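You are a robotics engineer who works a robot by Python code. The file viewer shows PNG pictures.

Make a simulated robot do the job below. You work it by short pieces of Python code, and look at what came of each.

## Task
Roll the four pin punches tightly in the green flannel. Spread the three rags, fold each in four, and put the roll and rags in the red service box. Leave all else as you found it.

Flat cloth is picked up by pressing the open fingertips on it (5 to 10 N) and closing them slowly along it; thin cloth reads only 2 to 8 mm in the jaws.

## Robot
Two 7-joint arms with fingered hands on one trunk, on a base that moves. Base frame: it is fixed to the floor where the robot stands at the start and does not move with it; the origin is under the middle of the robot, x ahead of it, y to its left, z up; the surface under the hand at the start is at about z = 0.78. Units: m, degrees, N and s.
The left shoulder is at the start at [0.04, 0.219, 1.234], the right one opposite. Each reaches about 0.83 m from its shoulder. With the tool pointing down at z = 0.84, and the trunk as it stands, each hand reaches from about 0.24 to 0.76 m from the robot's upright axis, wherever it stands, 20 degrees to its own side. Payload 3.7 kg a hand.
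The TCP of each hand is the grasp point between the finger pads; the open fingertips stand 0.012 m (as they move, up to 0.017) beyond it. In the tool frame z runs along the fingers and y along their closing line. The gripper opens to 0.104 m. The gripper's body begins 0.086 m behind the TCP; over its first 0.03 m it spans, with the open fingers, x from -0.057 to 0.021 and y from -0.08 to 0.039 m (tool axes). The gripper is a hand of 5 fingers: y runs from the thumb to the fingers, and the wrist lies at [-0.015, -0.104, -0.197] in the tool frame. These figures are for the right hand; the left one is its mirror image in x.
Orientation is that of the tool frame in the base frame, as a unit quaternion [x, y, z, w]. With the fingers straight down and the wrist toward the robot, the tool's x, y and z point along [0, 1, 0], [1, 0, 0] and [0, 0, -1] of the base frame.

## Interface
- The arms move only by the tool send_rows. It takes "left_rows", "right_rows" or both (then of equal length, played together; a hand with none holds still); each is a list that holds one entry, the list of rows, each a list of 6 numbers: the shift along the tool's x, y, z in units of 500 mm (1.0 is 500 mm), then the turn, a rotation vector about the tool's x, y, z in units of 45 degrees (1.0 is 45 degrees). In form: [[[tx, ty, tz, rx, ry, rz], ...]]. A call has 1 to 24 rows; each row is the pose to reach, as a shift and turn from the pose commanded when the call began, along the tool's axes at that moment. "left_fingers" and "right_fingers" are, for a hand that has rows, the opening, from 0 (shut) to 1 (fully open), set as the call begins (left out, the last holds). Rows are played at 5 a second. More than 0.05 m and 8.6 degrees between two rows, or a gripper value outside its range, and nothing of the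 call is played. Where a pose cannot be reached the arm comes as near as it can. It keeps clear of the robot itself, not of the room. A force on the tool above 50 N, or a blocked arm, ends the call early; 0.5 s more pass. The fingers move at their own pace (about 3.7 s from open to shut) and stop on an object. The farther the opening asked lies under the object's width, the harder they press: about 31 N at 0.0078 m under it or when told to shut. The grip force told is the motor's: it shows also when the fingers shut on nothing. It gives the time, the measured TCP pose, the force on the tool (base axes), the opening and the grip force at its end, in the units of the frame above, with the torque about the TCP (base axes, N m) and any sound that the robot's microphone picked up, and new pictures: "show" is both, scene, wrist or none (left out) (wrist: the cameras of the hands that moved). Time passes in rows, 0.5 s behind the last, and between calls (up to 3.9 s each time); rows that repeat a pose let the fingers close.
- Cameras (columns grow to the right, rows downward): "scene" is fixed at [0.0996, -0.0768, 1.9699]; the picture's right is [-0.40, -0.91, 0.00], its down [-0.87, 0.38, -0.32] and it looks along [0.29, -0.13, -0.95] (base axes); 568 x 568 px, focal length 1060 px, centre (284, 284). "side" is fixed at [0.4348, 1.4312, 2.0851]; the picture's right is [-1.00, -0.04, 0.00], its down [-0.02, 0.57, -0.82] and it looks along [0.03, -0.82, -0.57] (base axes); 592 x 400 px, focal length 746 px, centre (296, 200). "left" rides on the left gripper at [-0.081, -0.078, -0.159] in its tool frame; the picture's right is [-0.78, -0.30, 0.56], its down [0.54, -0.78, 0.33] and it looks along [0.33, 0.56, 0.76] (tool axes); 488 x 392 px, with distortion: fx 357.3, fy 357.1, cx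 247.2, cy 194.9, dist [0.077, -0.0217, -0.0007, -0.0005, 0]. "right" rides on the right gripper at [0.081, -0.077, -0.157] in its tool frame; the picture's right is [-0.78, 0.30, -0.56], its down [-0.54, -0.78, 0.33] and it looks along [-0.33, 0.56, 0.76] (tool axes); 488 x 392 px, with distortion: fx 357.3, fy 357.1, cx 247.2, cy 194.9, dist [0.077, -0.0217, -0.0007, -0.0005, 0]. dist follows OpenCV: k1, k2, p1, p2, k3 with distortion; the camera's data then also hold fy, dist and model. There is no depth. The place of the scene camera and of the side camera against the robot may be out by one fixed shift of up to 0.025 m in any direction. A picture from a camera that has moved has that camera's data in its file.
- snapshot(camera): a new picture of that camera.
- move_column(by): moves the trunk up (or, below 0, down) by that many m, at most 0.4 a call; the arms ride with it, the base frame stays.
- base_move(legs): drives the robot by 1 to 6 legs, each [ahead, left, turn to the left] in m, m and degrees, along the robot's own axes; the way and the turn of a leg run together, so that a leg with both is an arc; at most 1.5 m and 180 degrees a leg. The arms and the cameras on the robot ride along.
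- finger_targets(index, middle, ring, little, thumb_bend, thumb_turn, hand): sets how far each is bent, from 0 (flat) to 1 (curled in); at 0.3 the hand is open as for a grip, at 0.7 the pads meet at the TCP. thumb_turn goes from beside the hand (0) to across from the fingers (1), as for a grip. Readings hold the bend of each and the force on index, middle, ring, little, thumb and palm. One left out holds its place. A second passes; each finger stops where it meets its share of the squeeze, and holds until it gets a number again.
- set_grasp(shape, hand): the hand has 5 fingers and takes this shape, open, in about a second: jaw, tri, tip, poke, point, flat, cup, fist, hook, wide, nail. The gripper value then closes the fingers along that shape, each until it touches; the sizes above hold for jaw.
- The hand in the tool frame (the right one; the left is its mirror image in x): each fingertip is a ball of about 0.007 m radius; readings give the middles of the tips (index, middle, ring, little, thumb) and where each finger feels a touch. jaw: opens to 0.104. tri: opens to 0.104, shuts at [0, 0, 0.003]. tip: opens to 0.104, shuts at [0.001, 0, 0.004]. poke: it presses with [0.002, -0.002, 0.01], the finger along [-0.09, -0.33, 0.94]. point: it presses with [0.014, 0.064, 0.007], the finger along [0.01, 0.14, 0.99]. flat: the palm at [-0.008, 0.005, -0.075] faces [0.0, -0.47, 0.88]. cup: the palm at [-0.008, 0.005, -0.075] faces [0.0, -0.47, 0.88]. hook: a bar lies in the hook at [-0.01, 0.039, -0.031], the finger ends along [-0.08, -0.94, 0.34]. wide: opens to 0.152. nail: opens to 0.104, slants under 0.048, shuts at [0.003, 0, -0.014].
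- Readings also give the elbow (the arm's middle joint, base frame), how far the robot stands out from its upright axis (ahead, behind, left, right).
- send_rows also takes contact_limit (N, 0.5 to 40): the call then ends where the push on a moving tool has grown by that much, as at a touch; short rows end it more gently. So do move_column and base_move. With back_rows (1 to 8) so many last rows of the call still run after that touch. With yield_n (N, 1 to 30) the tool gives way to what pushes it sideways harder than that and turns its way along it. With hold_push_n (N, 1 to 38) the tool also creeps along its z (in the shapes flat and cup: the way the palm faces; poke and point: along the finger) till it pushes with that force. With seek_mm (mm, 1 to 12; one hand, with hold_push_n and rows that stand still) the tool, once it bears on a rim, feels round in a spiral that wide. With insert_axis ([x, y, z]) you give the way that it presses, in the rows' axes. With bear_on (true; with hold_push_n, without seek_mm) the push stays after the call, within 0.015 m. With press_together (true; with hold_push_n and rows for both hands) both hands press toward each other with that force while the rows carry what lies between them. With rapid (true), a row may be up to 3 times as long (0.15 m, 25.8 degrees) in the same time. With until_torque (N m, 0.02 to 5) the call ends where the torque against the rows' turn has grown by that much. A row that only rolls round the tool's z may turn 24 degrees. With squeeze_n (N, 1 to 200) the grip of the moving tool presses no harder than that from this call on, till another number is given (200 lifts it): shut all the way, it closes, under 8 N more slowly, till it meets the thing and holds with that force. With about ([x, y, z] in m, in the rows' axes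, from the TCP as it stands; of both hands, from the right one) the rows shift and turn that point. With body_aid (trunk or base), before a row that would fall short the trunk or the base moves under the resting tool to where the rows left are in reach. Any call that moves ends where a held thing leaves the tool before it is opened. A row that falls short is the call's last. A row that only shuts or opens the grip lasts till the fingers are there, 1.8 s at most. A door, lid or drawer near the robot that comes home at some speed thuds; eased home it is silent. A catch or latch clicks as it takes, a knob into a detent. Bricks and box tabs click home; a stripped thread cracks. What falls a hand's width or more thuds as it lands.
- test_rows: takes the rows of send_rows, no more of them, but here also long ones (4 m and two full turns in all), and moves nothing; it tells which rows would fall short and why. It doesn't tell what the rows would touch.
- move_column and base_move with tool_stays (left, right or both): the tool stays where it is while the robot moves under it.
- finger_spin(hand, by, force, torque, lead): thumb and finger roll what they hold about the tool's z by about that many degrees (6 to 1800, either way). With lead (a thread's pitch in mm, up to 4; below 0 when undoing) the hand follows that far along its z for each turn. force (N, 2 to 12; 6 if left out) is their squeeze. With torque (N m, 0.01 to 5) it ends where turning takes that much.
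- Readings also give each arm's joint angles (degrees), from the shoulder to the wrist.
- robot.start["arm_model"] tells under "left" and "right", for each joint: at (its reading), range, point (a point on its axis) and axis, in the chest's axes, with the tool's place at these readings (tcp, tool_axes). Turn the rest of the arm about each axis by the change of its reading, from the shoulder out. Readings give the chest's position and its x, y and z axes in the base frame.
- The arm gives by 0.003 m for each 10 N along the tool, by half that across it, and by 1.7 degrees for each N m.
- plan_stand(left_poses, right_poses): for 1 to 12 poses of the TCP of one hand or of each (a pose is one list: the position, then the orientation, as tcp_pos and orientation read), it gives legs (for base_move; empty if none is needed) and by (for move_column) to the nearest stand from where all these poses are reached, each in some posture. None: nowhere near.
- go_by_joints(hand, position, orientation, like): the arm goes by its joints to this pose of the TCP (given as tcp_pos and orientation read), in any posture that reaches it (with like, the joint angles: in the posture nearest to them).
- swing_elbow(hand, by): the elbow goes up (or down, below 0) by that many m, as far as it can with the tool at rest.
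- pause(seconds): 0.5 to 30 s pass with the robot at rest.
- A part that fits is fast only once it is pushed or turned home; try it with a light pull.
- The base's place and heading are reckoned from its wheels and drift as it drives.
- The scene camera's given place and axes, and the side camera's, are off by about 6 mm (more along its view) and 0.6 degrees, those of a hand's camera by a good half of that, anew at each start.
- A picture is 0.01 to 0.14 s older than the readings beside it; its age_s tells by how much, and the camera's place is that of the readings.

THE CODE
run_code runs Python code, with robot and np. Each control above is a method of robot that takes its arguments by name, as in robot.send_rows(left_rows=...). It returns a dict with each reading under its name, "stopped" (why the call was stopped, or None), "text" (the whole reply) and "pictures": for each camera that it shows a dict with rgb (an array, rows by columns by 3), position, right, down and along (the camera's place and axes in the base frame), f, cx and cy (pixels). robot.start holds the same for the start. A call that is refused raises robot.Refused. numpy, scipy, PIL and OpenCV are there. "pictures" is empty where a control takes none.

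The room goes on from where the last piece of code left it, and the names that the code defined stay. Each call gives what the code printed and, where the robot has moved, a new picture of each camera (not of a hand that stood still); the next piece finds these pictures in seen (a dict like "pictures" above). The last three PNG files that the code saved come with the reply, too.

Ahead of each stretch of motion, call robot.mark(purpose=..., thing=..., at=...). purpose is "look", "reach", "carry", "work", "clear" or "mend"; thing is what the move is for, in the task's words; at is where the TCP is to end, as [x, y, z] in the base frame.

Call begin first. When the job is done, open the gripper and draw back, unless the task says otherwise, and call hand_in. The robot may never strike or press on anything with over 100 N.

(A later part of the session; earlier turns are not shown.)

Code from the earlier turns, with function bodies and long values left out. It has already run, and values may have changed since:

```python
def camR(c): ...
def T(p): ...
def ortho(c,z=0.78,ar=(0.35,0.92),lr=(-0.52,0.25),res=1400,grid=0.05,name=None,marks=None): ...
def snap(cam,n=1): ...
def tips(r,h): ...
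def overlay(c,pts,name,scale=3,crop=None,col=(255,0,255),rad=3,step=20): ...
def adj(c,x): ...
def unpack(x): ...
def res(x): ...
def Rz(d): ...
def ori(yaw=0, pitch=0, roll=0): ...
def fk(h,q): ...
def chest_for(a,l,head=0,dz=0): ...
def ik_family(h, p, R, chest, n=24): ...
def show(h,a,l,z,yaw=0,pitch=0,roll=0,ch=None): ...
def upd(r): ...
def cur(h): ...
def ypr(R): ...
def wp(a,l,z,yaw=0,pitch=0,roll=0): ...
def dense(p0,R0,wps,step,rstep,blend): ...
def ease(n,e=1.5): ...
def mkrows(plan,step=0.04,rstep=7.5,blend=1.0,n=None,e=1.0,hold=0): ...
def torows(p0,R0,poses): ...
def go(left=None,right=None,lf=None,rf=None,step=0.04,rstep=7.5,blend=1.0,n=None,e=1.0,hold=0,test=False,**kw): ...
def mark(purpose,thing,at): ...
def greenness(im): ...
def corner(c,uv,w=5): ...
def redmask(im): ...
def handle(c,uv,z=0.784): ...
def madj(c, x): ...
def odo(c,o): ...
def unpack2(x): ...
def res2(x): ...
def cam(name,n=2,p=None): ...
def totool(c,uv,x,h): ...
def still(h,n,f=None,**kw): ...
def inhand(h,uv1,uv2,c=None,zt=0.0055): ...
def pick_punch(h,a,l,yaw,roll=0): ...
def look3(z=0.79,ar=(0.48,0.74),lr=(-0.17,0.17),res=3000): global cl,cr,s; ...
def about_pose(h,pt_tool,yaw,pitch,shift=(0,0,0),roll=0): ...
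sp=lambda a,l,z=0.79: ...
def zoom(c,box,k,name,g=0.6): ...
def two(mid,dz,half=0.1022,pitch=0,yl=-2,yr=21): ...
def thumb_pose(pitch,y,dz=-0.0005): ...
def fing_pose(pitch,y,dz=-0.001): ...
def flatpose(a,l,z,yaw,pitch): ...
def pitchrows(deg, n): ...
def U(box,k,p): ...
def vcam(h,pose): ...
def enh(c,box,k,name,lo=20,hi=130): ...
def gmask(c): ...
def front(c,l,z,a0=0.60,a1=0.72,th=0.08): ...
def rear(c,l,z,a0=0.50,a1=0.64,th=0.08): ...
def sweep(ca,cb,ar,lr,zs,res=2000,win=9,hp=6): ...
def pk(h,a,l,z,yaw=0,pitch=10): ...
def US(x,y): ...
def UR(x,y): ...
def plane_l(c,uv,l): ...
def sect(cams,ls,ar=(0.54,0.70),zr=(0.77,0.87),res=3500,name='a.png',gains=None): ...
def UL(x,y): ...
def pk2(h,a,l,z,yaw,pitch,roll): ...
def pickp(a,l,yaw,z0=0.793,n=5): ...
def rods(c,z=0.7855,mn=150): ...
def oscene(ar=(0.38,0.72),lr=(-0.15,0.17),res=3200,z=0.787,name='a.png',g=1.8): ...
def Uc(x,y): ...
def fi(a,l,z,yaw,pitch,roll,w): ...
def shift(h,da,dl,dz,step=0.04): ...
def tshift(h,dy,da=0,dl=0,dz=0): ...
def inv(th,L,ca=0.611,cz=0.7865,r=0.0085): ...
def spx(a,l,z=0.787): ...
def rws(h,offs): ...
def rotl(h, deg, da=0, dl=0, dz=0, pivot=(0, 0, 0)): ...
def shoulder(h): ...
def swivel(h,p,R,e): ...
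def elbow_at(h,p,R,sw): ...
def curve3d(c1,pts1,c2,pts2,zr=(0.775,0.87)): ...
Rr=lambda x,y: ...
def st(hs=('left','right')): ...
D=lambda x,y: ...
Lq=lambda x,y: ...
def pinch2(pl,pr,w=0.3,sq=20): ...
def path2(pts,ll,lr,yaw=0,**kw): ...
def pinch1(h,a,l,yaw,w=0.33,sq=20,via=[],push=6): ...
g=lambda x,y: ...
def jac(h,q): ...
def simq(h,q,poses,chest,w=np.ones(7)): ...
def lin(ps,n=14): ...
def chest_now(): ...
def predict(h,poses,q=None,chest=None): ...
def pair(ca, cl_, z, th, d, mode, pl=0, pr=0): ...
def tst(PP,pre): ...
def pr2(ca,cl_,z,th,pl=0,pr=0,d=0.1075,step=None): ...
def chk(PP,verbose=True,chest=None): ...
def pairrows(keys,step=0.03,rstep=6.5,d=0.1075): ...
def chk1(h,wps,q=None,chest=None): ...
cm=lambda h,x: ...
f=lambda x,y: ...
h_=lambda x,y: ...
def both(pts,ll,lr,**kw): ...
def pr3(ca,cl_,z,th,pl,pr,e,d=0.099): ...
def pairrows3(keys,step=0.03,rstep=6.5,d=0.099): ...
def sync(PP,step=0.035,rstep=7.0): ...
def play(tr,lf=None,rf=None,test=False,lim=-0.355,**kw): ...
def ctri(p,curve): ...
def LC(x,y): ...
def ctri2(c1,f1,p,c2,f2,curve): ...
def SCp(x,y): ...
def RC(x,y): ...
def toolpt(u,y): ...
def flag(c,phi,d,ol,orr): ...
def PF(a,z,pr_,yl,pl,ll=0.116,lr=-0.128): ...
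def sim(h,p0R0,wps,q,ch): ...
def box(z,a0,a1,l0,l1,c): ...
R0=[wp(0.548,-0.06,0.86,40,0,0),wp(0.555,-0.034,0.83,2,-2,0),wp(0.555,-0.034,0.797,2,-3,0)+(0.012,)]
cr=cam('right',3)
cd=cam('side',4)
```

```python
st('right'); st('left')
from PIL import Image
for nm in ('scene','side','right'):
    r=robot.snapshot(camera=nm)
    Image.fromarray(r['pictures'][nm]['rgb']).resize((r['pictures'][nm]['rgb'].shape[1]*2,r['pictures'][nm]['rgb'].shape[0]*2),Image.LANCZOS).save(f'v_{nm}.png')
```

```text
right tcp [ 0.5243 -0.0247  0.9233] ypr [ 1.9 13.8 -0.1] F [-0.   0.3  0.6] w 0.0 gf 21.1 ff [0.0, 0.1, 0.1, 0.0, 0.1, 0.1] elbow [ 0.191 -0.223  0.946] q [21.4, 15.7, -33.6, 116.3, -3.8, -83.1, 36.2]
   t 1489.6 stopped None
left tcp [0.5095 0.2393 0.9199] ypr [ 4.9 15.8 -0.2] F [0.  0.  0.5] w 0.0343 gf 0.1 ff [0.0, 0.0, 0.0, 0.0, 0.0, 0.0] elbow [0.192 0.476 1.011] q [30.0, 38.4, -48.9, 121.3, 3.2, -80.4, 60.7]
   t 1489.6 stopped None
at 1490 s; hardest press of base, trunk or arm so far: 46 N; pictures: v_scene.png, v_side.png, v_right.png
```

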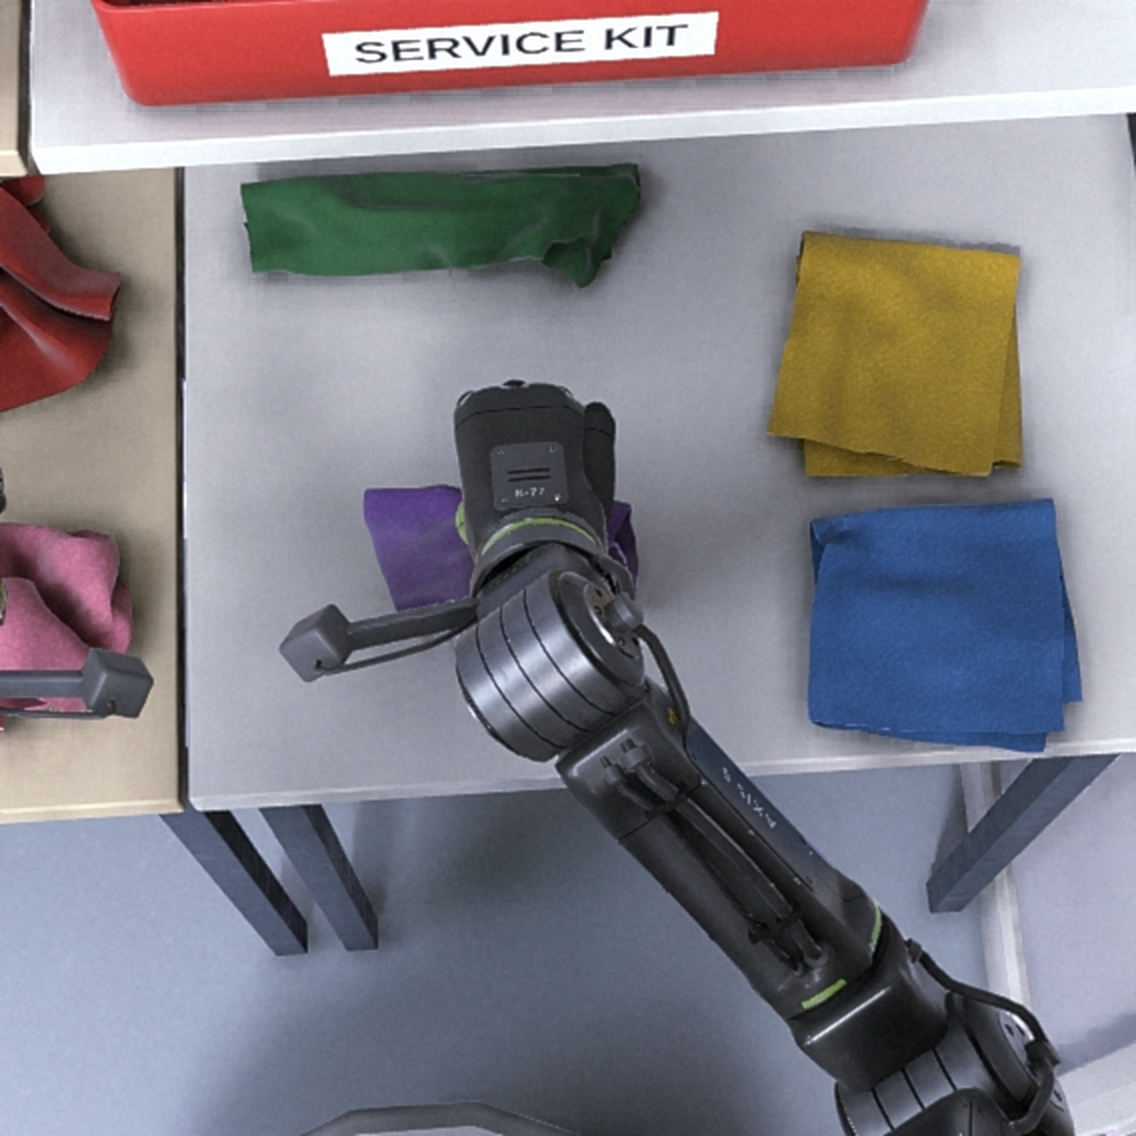

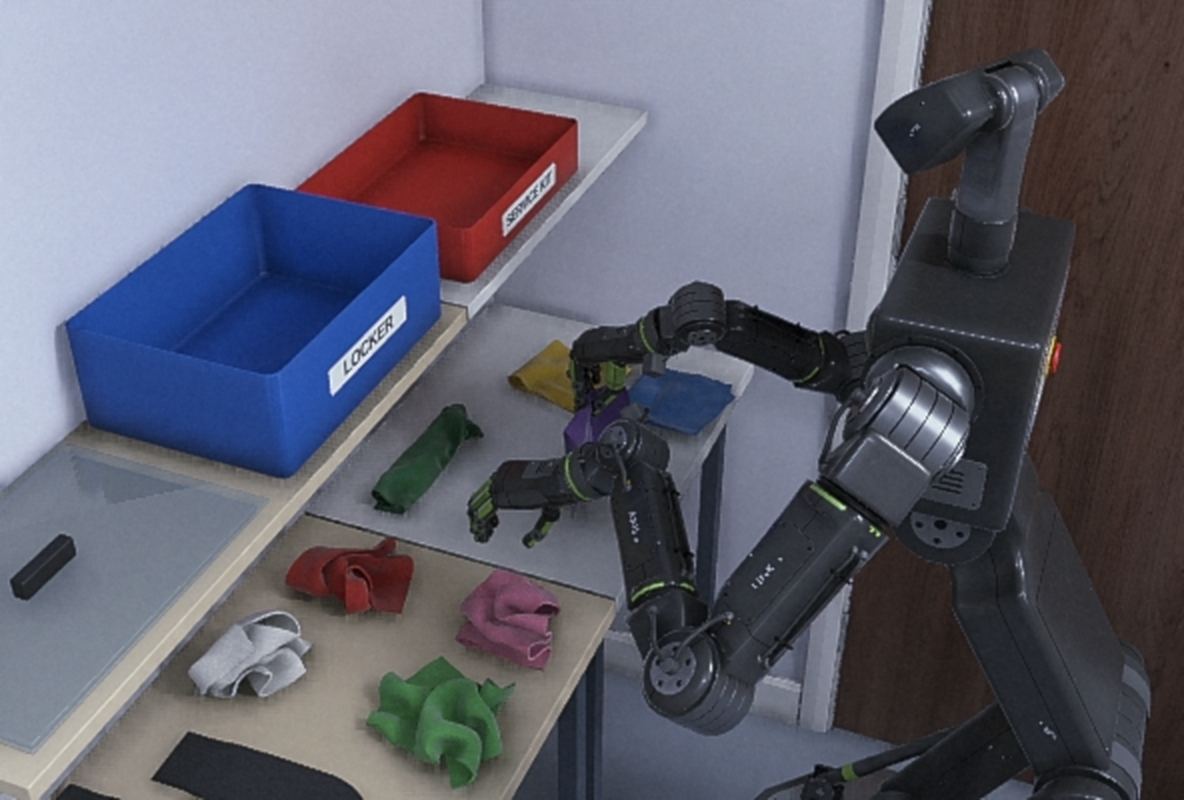

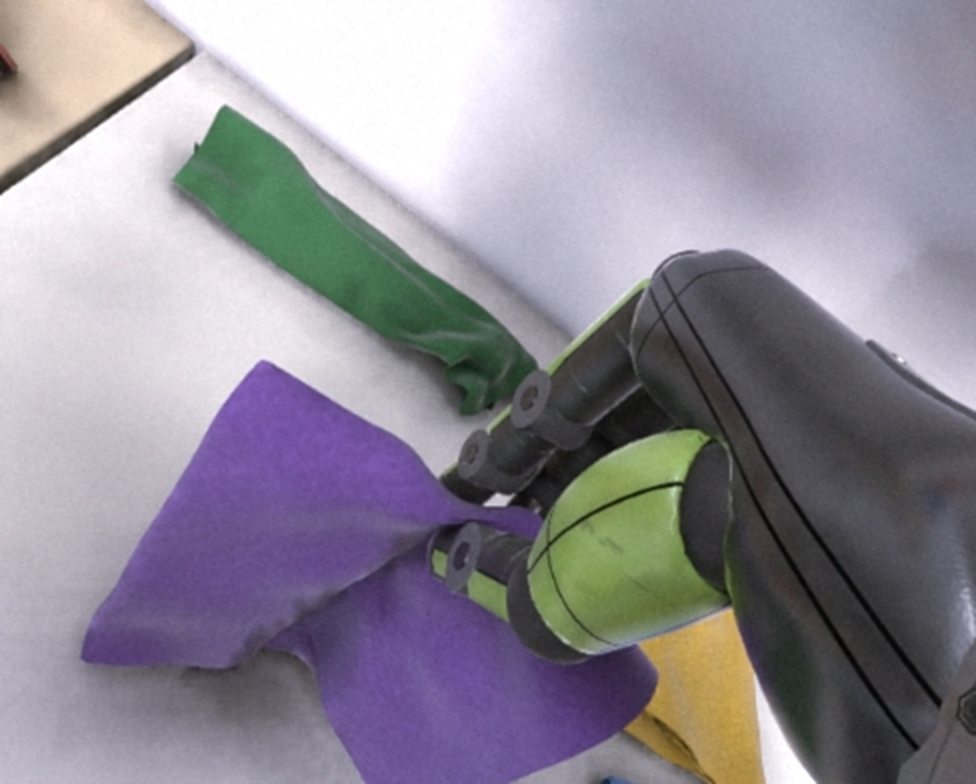

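```python
P=[wp(0.52,0.0,1.10,2,28),wp(0.535,0.025,1.275,0,46)]
go(right=P,step=0.03,test='q')
mark('carry','folded purple rag to the red service box',[0.748,0.03,1.19])
go(right=P,step=0.03)
st('right')
cd=cam('side',4);cs=cam('scene');cr=cam('right')
enh(cd,(170,30,400,230),5,'a.png',10,170)
Image.fromarray(cr['rgb']).resize((976,784),Image.LANCZOS).save('b.png')
```

```text
right n 13 elbow l min -0.220 max -0.137 zmin 0.949 zmax 1.084 amax 0.345 wrist l min -0.043 q end [  60.    1.  -35.  124.  -13. -105.   30.] margin [ 88.  24. 112.  15. 151.  10. 136.]
right tcp [0.5355 0.0248 1.2737] ypr [ 0.3 45.7 -0.3] F [0.3 0.1 0.8] w 0.0 gf 21.1 ff [0.0, 0.0, 0.1, 0.0, 0.1, 0.0] elbow [ 0.357 -0.173  1.111] q [65.7, 7.5, -40.5, 124.4, -6.3, -106.9, 38.9]
   t 1493.5 stopped None
at 1494 s; hardest press of base, trunk or arm so far: 46 N; pictures: scene, right, side, a.png, b.png
```

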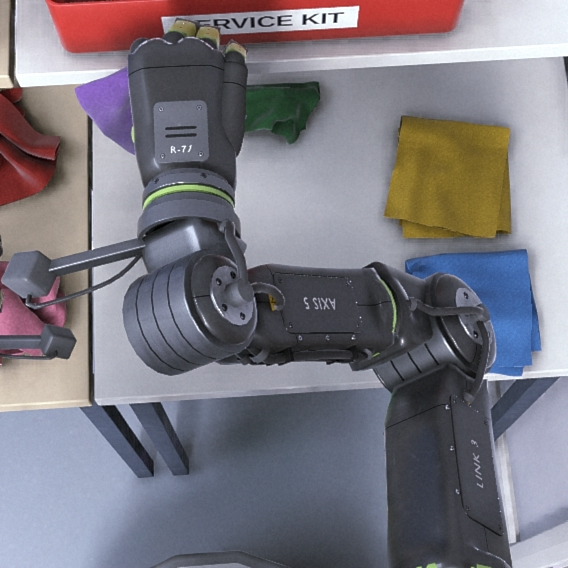

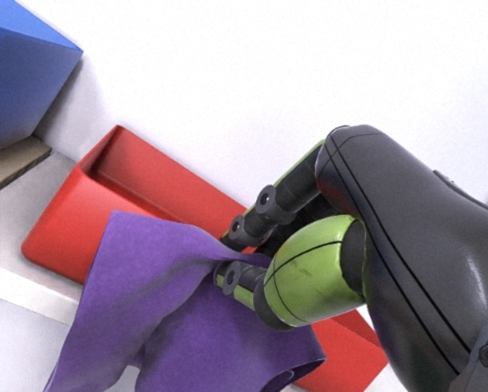

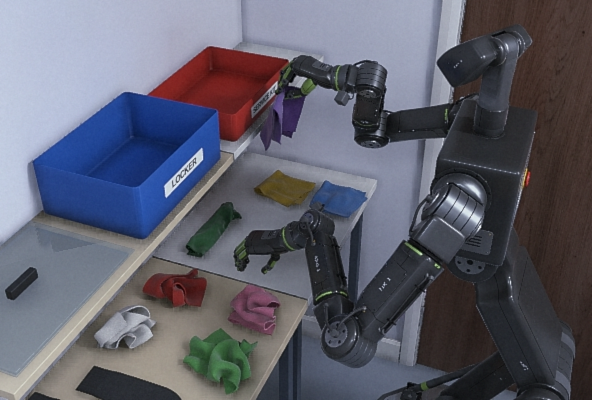

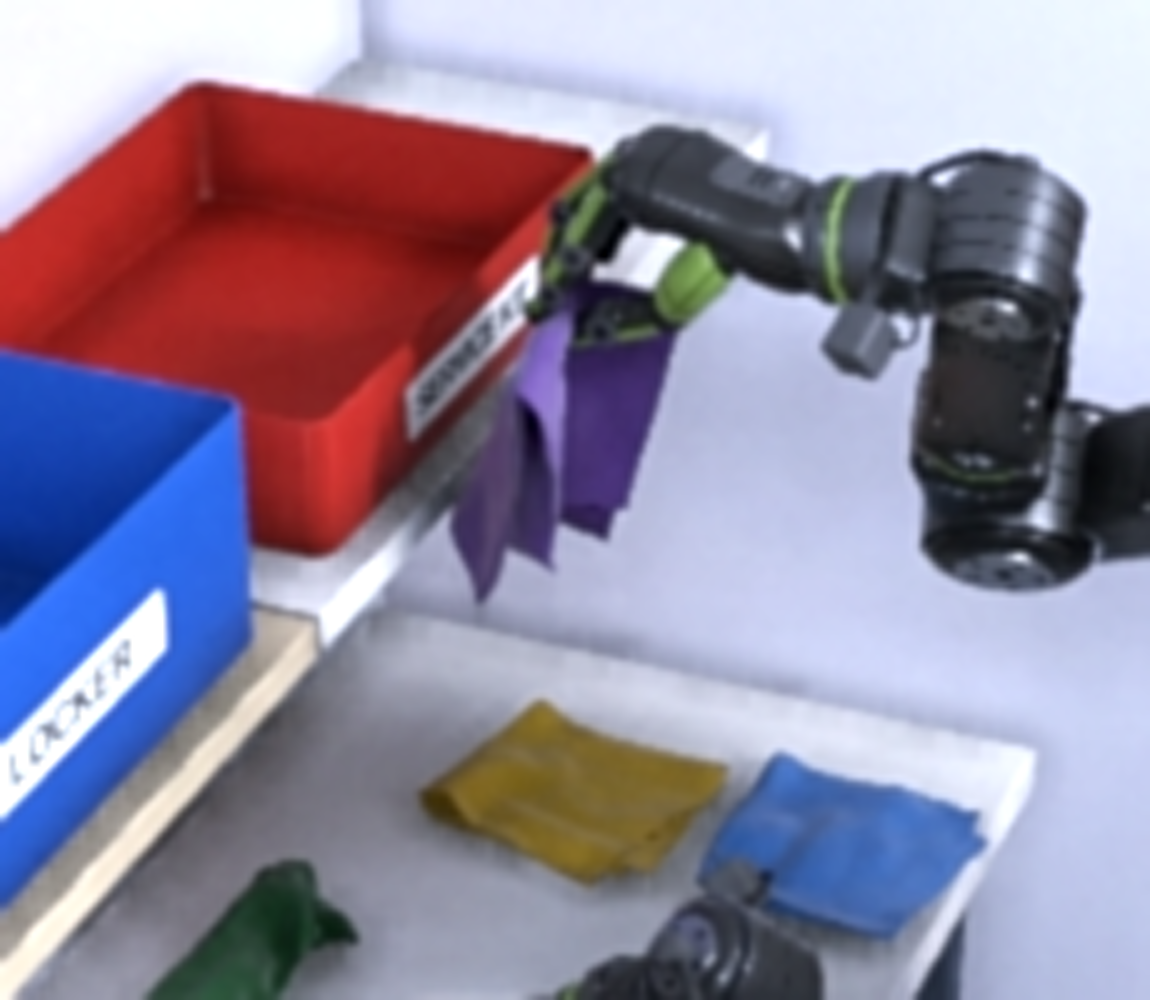

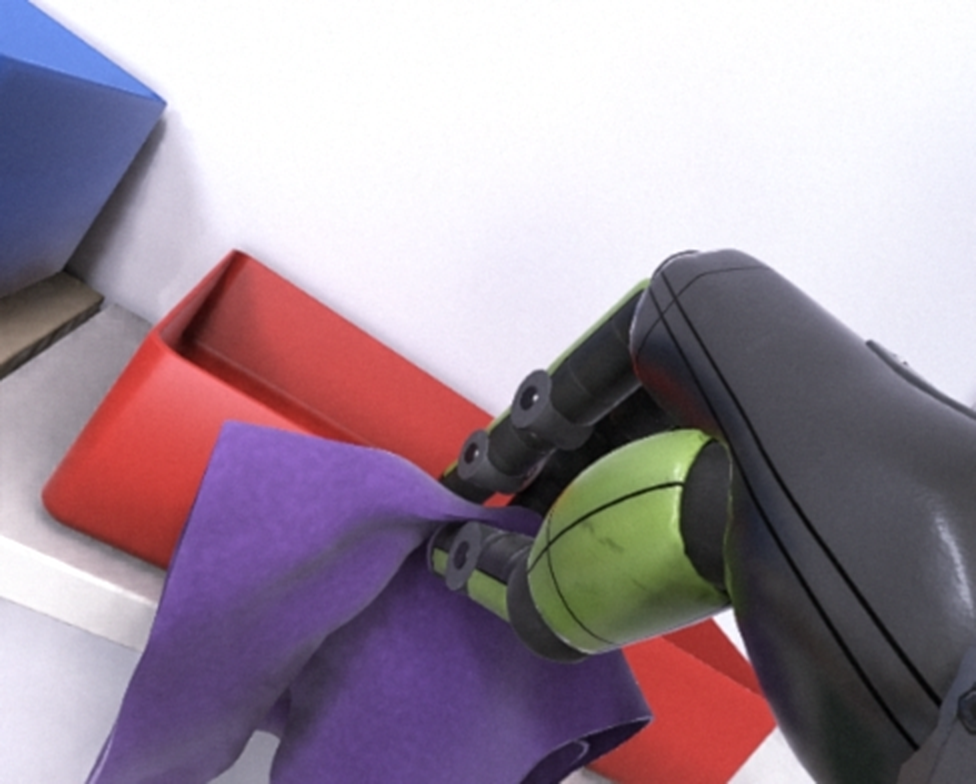

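```python
P=[wp(0.60,0.028,1.282,0,36),wp(0.68,0.028,1.265,0,23),wp(0.735,0.028,1.228,0,17)]
go(right=P,step=0.02,test='q')
go(right=P,step=0.02)
st('right')
cd=cam('side',4);cs=cam('scene');cr=cam('right')
enh(cd,(140,10,340,170),6,'a.png',10,170)
Image.fromarray(cr['rgb']).resize((976,784),Image.LANCZOS).save('b.png')
```

```text
right n 12 elbow l min -0.171 max -0.114 zmin 1.114 zmax 1.212 amax 0.378 wrist l min 0.010 q end [ 84.  -3. -30.  54.  12. -82.  27.] margin [ 86.  20. 108.  22. 152.   9. 133.]
right tcp [0.7356 0.0279 1.2299] ypr [-0.1 17.2 -0. ] F [-0.1  0.1  0.9] w 0.0 gf 21.5 ff [0.1, 0.0, 0.1, 0.0, 0.0, 0.1] elbow [ 0.379 -0.147  1.236] q [89.2, 3.0, -46.6, 54.7, 26.2, -80.1, 35.6]
   t 1496.7 stopped None
at 1497 s; hardest press of base, trunk or arm so far: 46 N; pictures: scene, right, side, a.png, b.png
```

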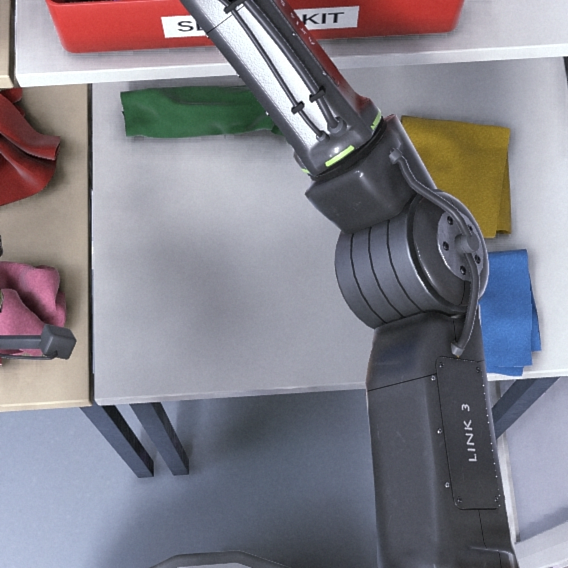

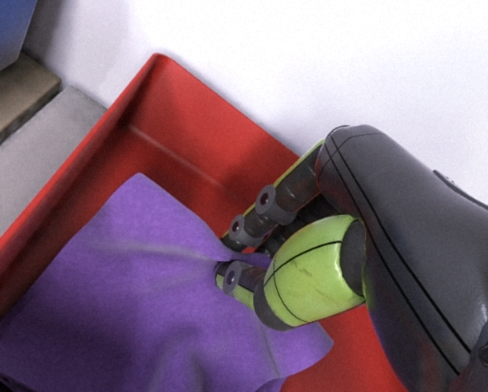

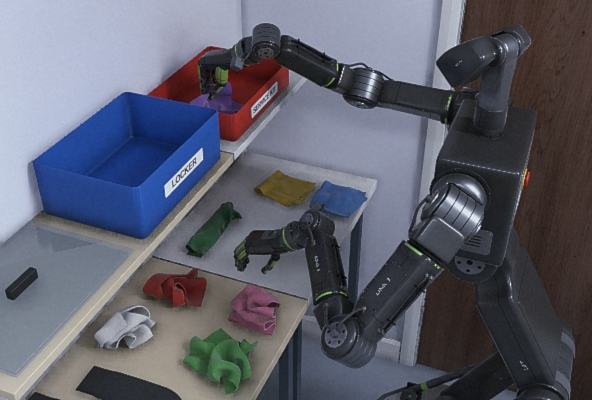

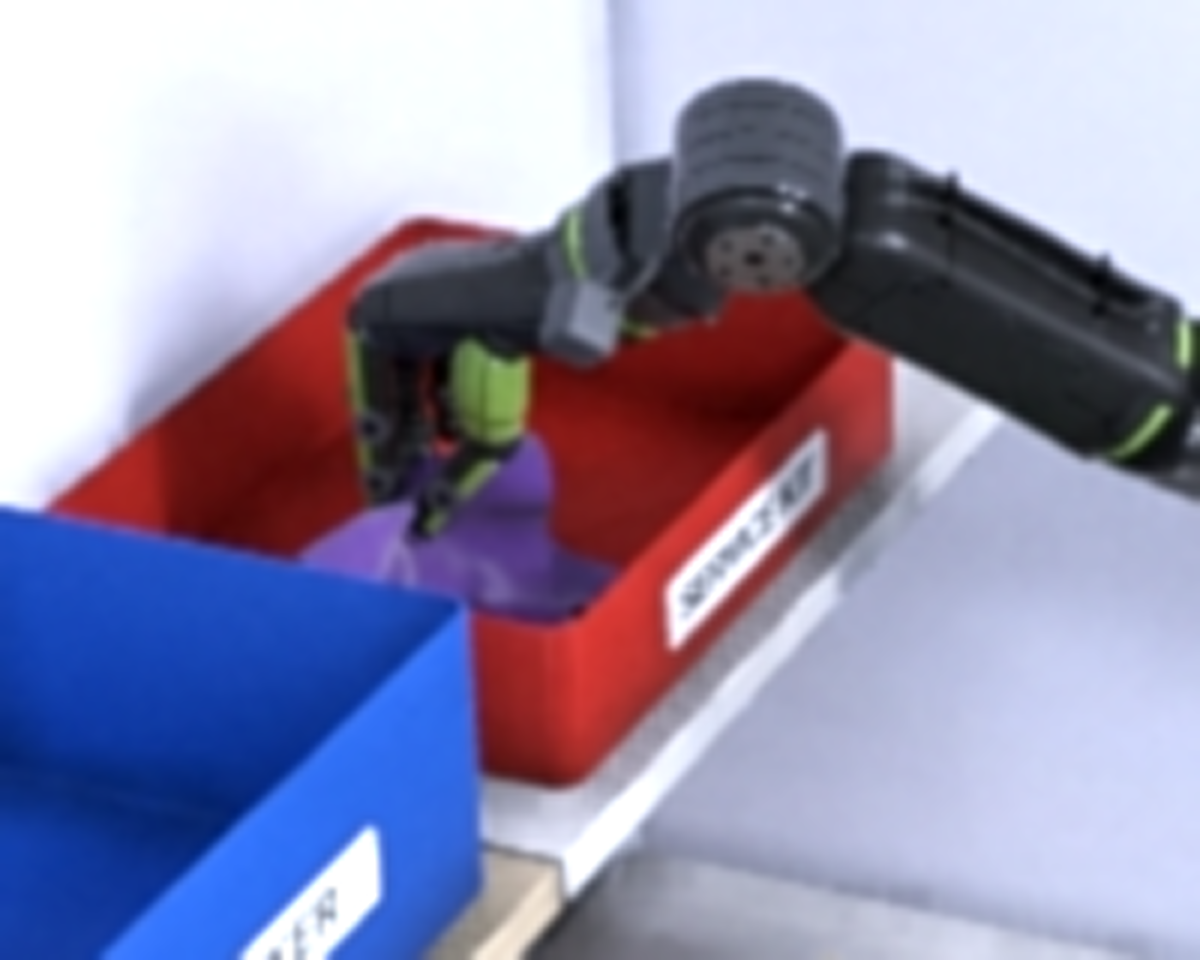

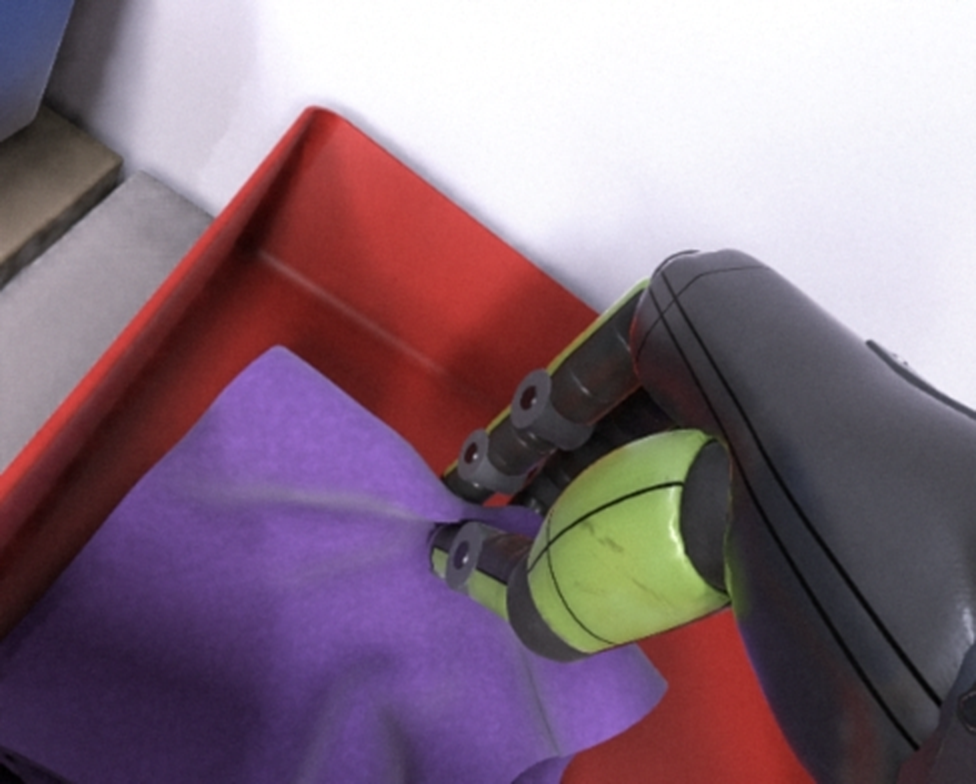

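```python
P=[wp(0.757,0.026,1.215,0,18),wp(0.768,0.025,1.198,0,18)]
go(right=P,step=0.012,test='q')
go(right=P,step=0.012,contact_limit=5)
st('right')
cd=cam('side',4);cs=cam('scene');cr=cam('right')
enh(cd,(140,10,340,170),6,'a.png',10,170)
Image.fromarray(cr['rgb']).resize((976,784),Image.LANCZOS).save('b.png')
```

```text
right n 5 elbow l min -0.142 max -0.130 zmin 1.232 zmax 1.236 amax 0.381 wrist l min 0.010 q end [ 88.   1. -47.  44.  25. -70.  33.] margin [ 81.  24. 100.  42. 138.  37. 137.]
right tcp [0.7679 0.0248 1.1979] ypr [-0.  18.1 -0.1] F [-0.2  0.2  1.1] w 0.0 gf 21.1 ff [0.0, 0.0, 0.0, 0.2, 0.1, 0.1] elbow [ 0.38  -0.133  1.23 ] q [88.2, 0.7, -47.1, 45.2, 24.7, -71.0, 33.6]
   t 1499.1 stopped None
at 1499 s; hardest press of base, trunk or arm so far: 46 N; pictures: scene, right, side, a.png, b.png
```

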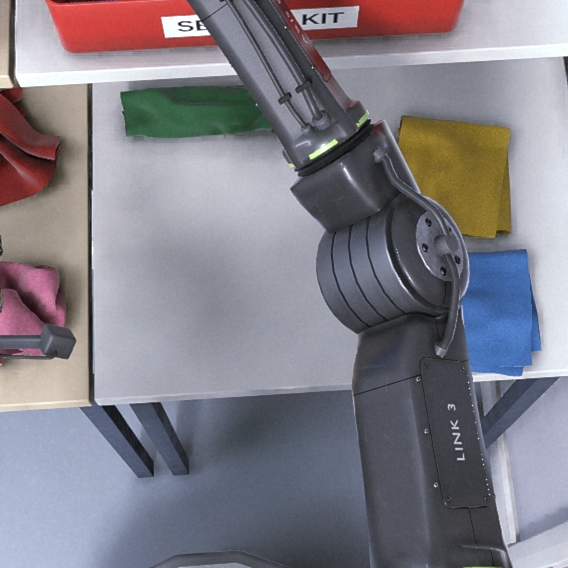

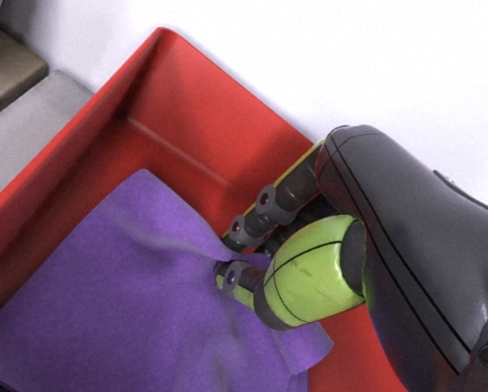

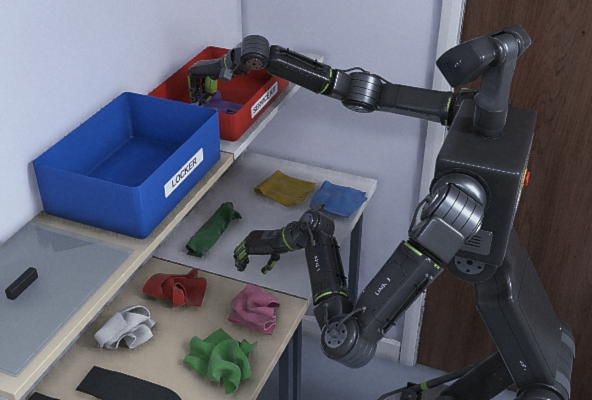

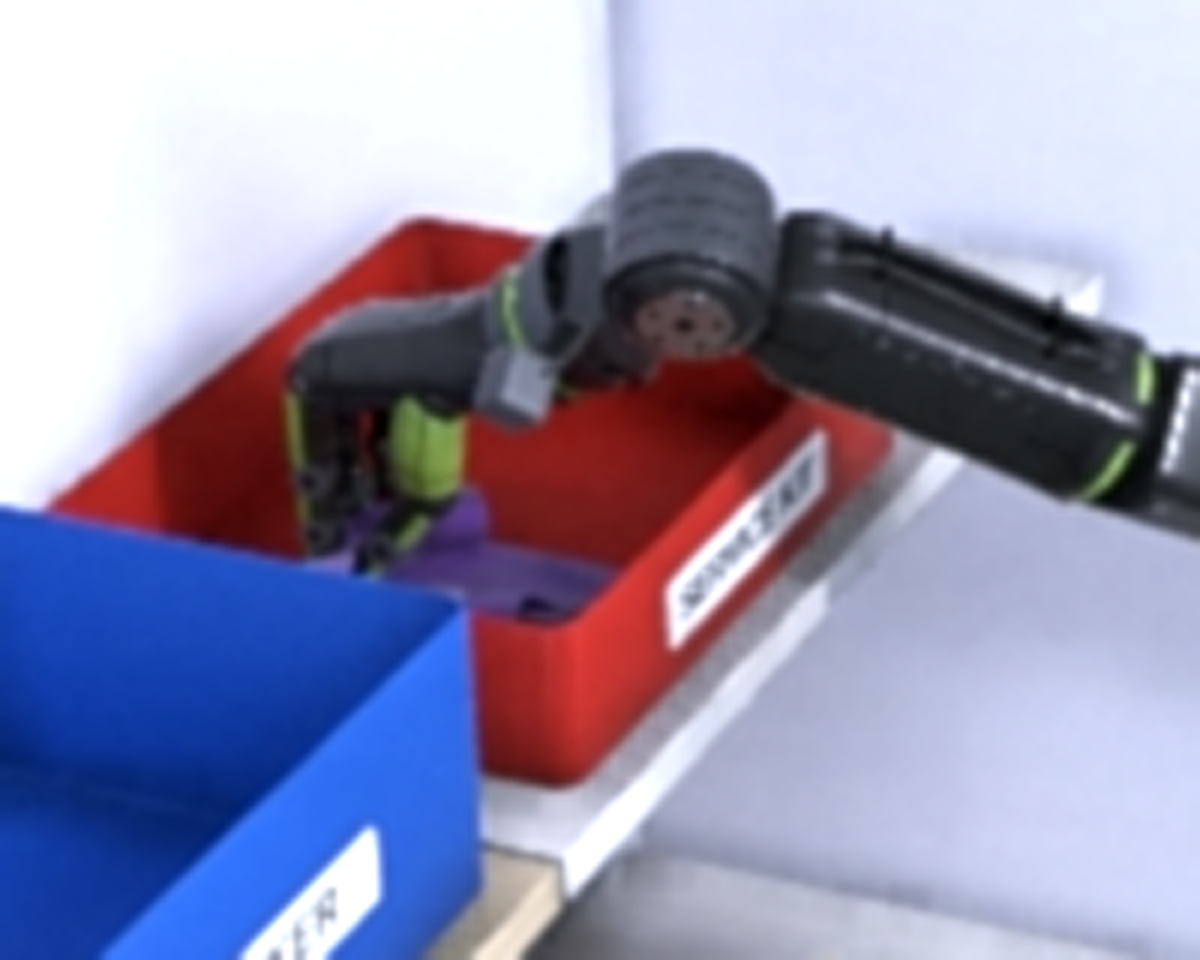

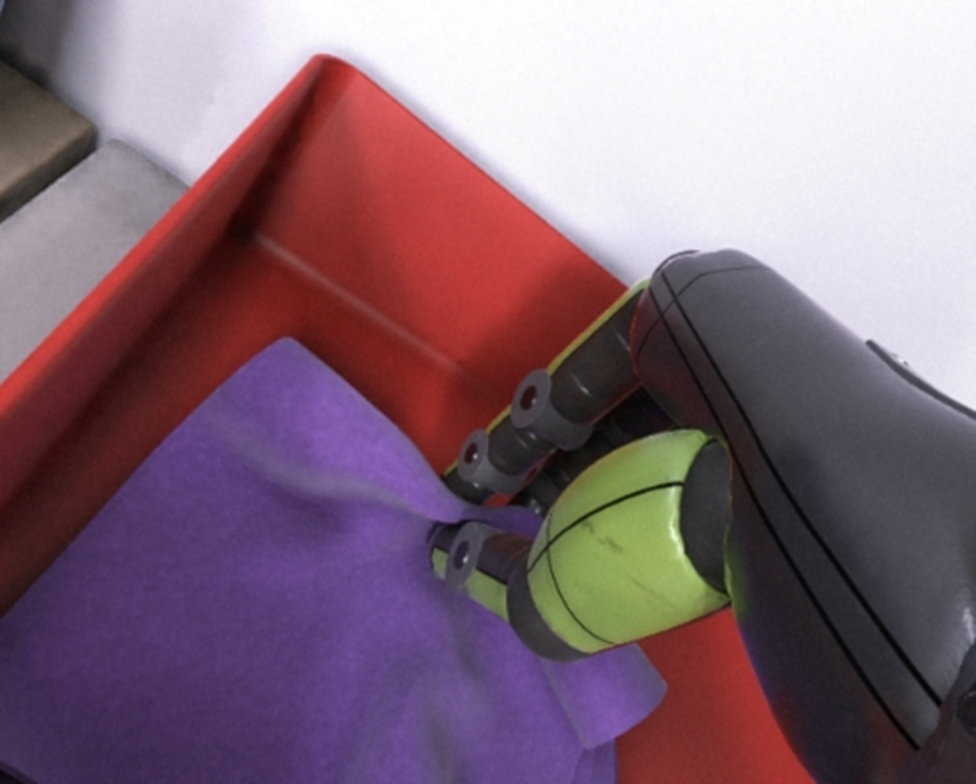

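```python
mark('clear','folded purple rag',[0.74,0.02,1.29])
go(right=[wp(0.777,0.025,1.197,0,18)],rf=0.3,n=6,contact_limit=6)
st('right')
cr=cam('right');Image.fromarray(cr['rgb']).resize((976,784),Image.LANCZOS).save('c.png')
go(right=[wp(0.79,0.025,1.21,0,20),wp(0.788,0.022,1.235,0,20),wp(0.76,0.015,1.285,0,18)],step=0.015)
st('right')
cd=cam('side',4);cs=cam('scene');cr=cam('right')
enh(cd,(140,10,340,170),6,'a.png',10,170)
Image.fromarray(cr['rgb']).resize((976,784),Image.LANCZOS).save('b.png')
```

```text
right tcp [0.7773 0.025  1.1971] ypr [-0.3 17.9  0.4] F [-0.2  0.2  1.1] w 0.0315 gf 0.0 ff [0.0, 0.0, 0.0, 0.0, 0.0, 0.0] elbow [ 0.379 -0.124  1.238] q [89.6, -0.9, -46.6, 39.8, 25.1, -68.2, 32.3]
   t 1501.7 stopped None
right tcp [0.7595 0.0148 1.2851] ypr [ 0.2 18.1 -0.2] F [-0.1  0.3  0.9] w 0.0315 gf 0.0 ff [0.0, 0.0, 0.0, 0.0, 0.1, 0.1] elbow [ 0.37  -0.131  1.306] q [102.4, 0.6, -56.5, 35.5, 39.9, -71.5, 30.8]
   t 1504.3 stopped None
at 1504 s; hardest press of base, trunk or arm so far: 46 N; pictures: scene, right, side, c.png, a.png, b.png
```

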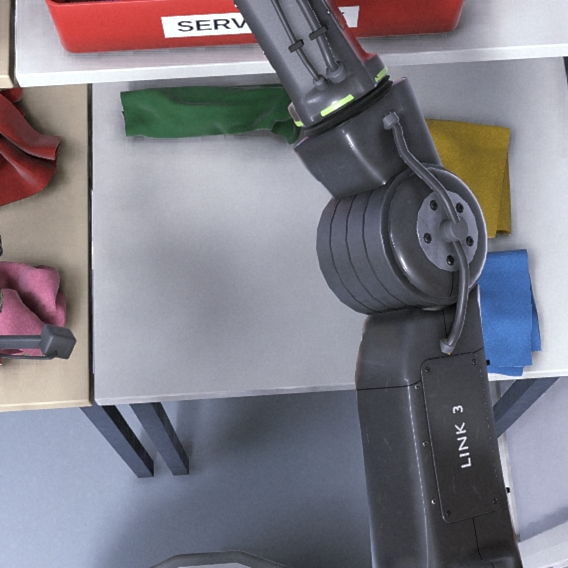

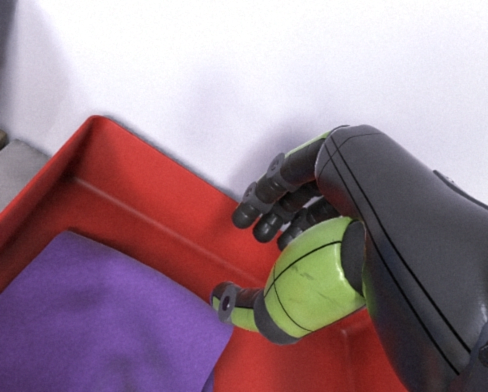

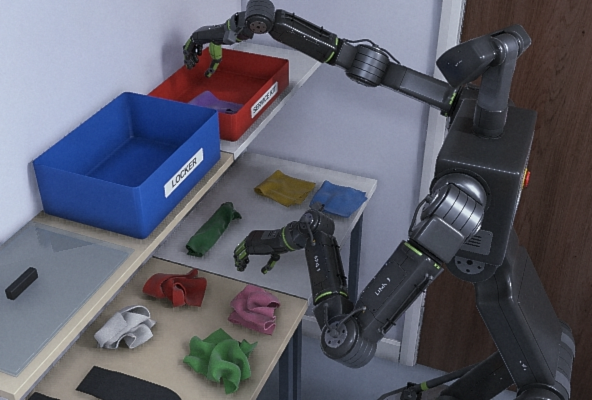

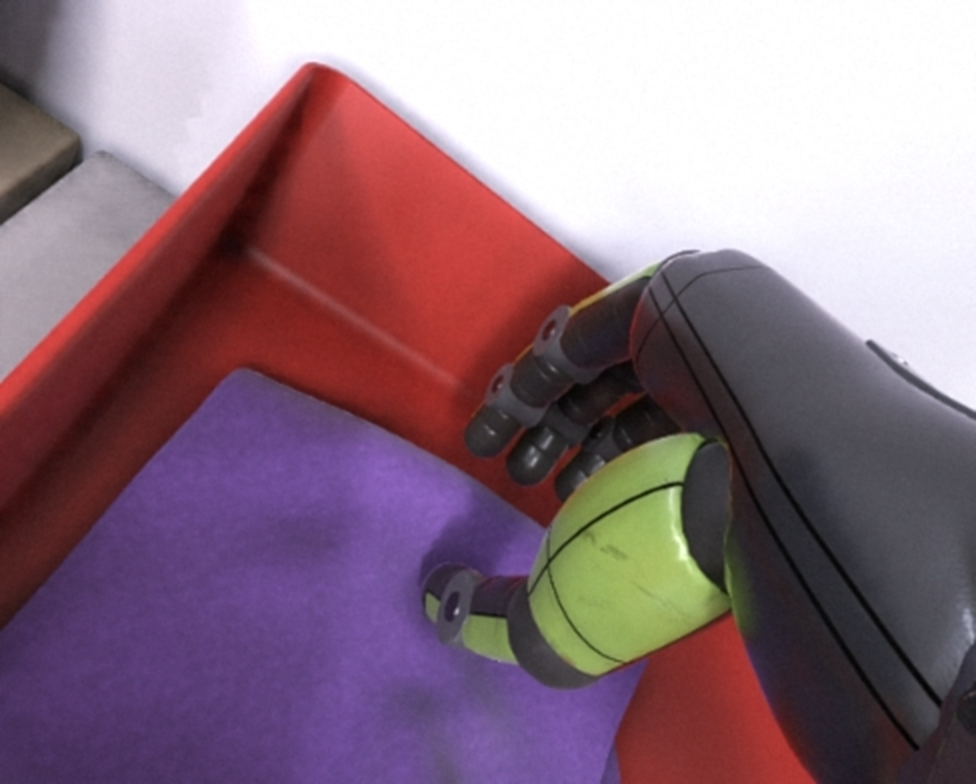

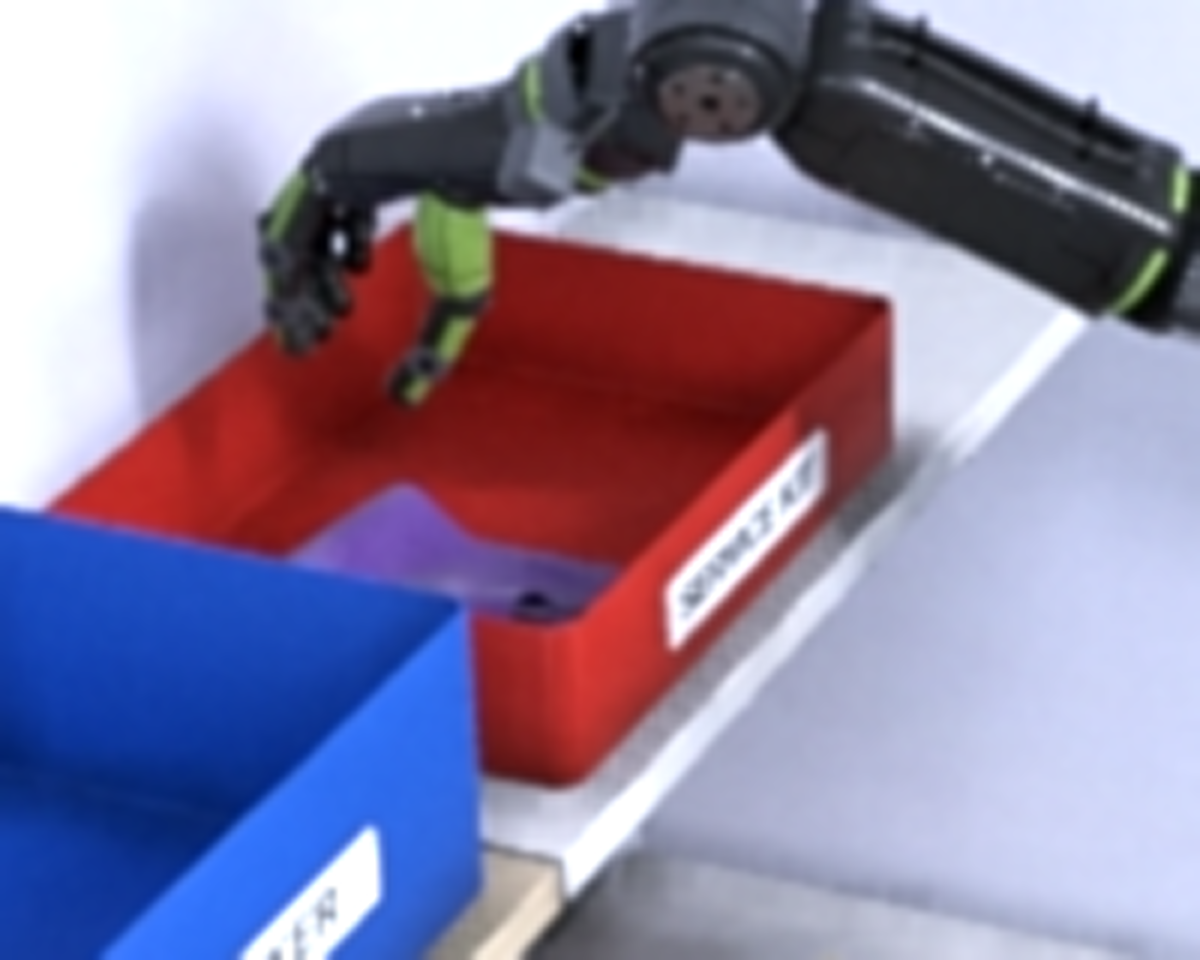

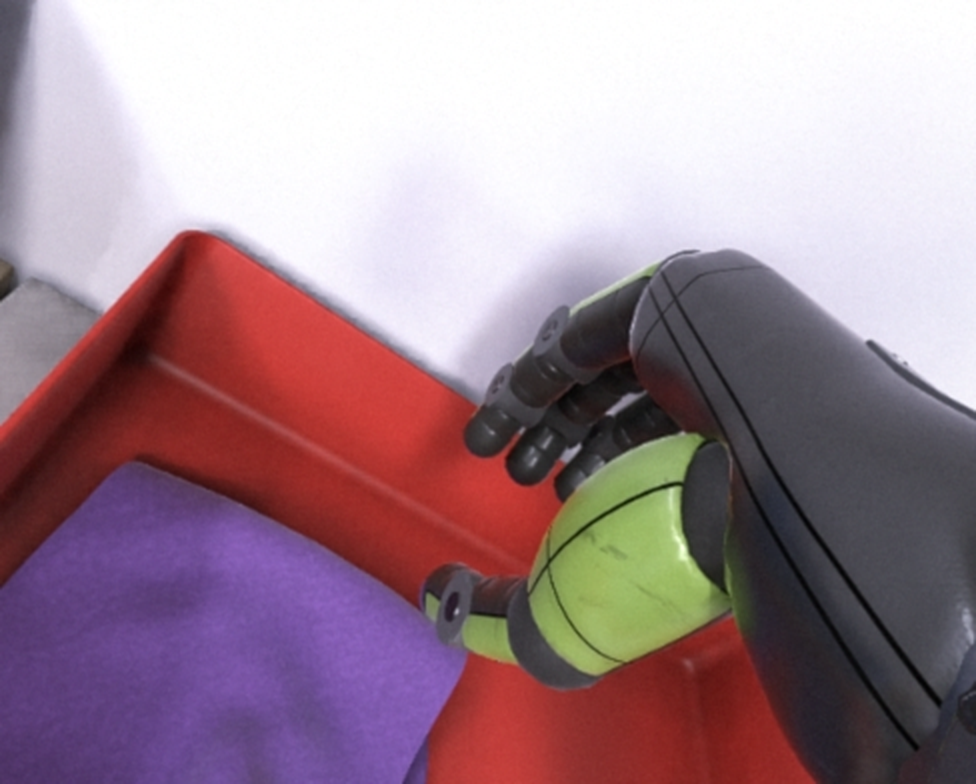

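```python
chk1('right',[wp(0.70,0.0,1.30,0,12),wp(0.64,-0.02,1.30,0,20),wp(0.56,-0.04,1.28,0,40),wp(0.52,-0.08,1.15,0,32),wp(0.52,-0.18,0.98,0,15),wp(0.53,-0.27,0.84,0,0)])
cs=cam('scene',4)
```

```text
right [0.7 0.  1.3] [102.   8. -55.  52.  44. -87.  34.] elbow [ 0.371 -0.168  1.303] min l -0.168 wrist [ 0.557 -0.015  1.471] mg 23.0
right [ 0.64 -0.02  1.3 ] [ 95.  21. -54.  84.  41. -94.  46.] elbow [ 0.365 -0.238  1.268] min l -0.238 wrist [ 0.474 -0.035  1.45 ] mg 21.0
right [ 0.56 -0.04  1.28] [ 85.  35. -55. 122.  26. -97.  62.] elbow [ 0.336 -0.309  1.218] min l -0.309 wrist [ 0.353 -0.055  1.364] mg 18.0
right [ 0.52 -0.08  1.15] [ 69.  48. -58. 135.  23. -93.  69.] elbow [ 0.282 -0.365  1.157] min l -0.365 wrist [ 0.327 -0.095  1.262] mg 9.0
right [ 0.52 -0.18  0.98] [ 51.  66. -63. 125.  27. -65.  66.] elbow [ 0.188 -0.426  1.143] min l -0.426 wrist [ 0.368 -0.195  1.143] mg 9.0
right [ 0.53 -0.27  0.84] [ 46.  65. -69.  98.  41. -45.  49.] elbow [ 0.183 -0.423  1.128] min l -0.430 wrist [ 0.425 -0.285  1.037] mg 19.0
at 1504 s; hardest press of base, trunk or arm so far: 46 N; pictures: none, as the robot has not moved
```

```python
P=[wp(0.68,0.005,1.295,0,8)]
go(right=P,step=0.03,test='q')
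mark('clear','folded purple rag',[0.53,0.0,1.27])
go(right=P,step=0.03)
st('right')
cd=cam('side',4);cr=cam('right',3)
Image.fromarray(cr['rgb']).resize((976,784),Image.LANCZOS).save('b.png')
ortho(cr,1.18,(0.60,0.87),(-0.15,0.14),3200,0.02,'a.png');
```

```text
right n 4 elbow l min -0.168 max -0.136 zmin 1.303 zmax 1.304 amax 0.372 wrist l min -0.010 q end [102.   8. -54.  54.  46. -92.  35.] margin [ 68.  25.  91.  37. 118.  23. 137.]
right tcp [0.6802 0.0049 1.2956] ypr [-0.1  8.   0.3] F [-0.1  0.4  0.9] w 0.0315 gf 0.0 ff [0.0, 0.1, 0.0, 0.1, 0.0, 0.0] elbow [ 0.37  -0.169  1.303] q [101.7, 7.4, -53.0, 54.1, 44.8, -92.6, 35.4]
   t 1506.1 stopped None
at 1506 s; hardest press of base, trunk or arm so far: 46 N; pictures: scene, right, side, b.png, a.png
```

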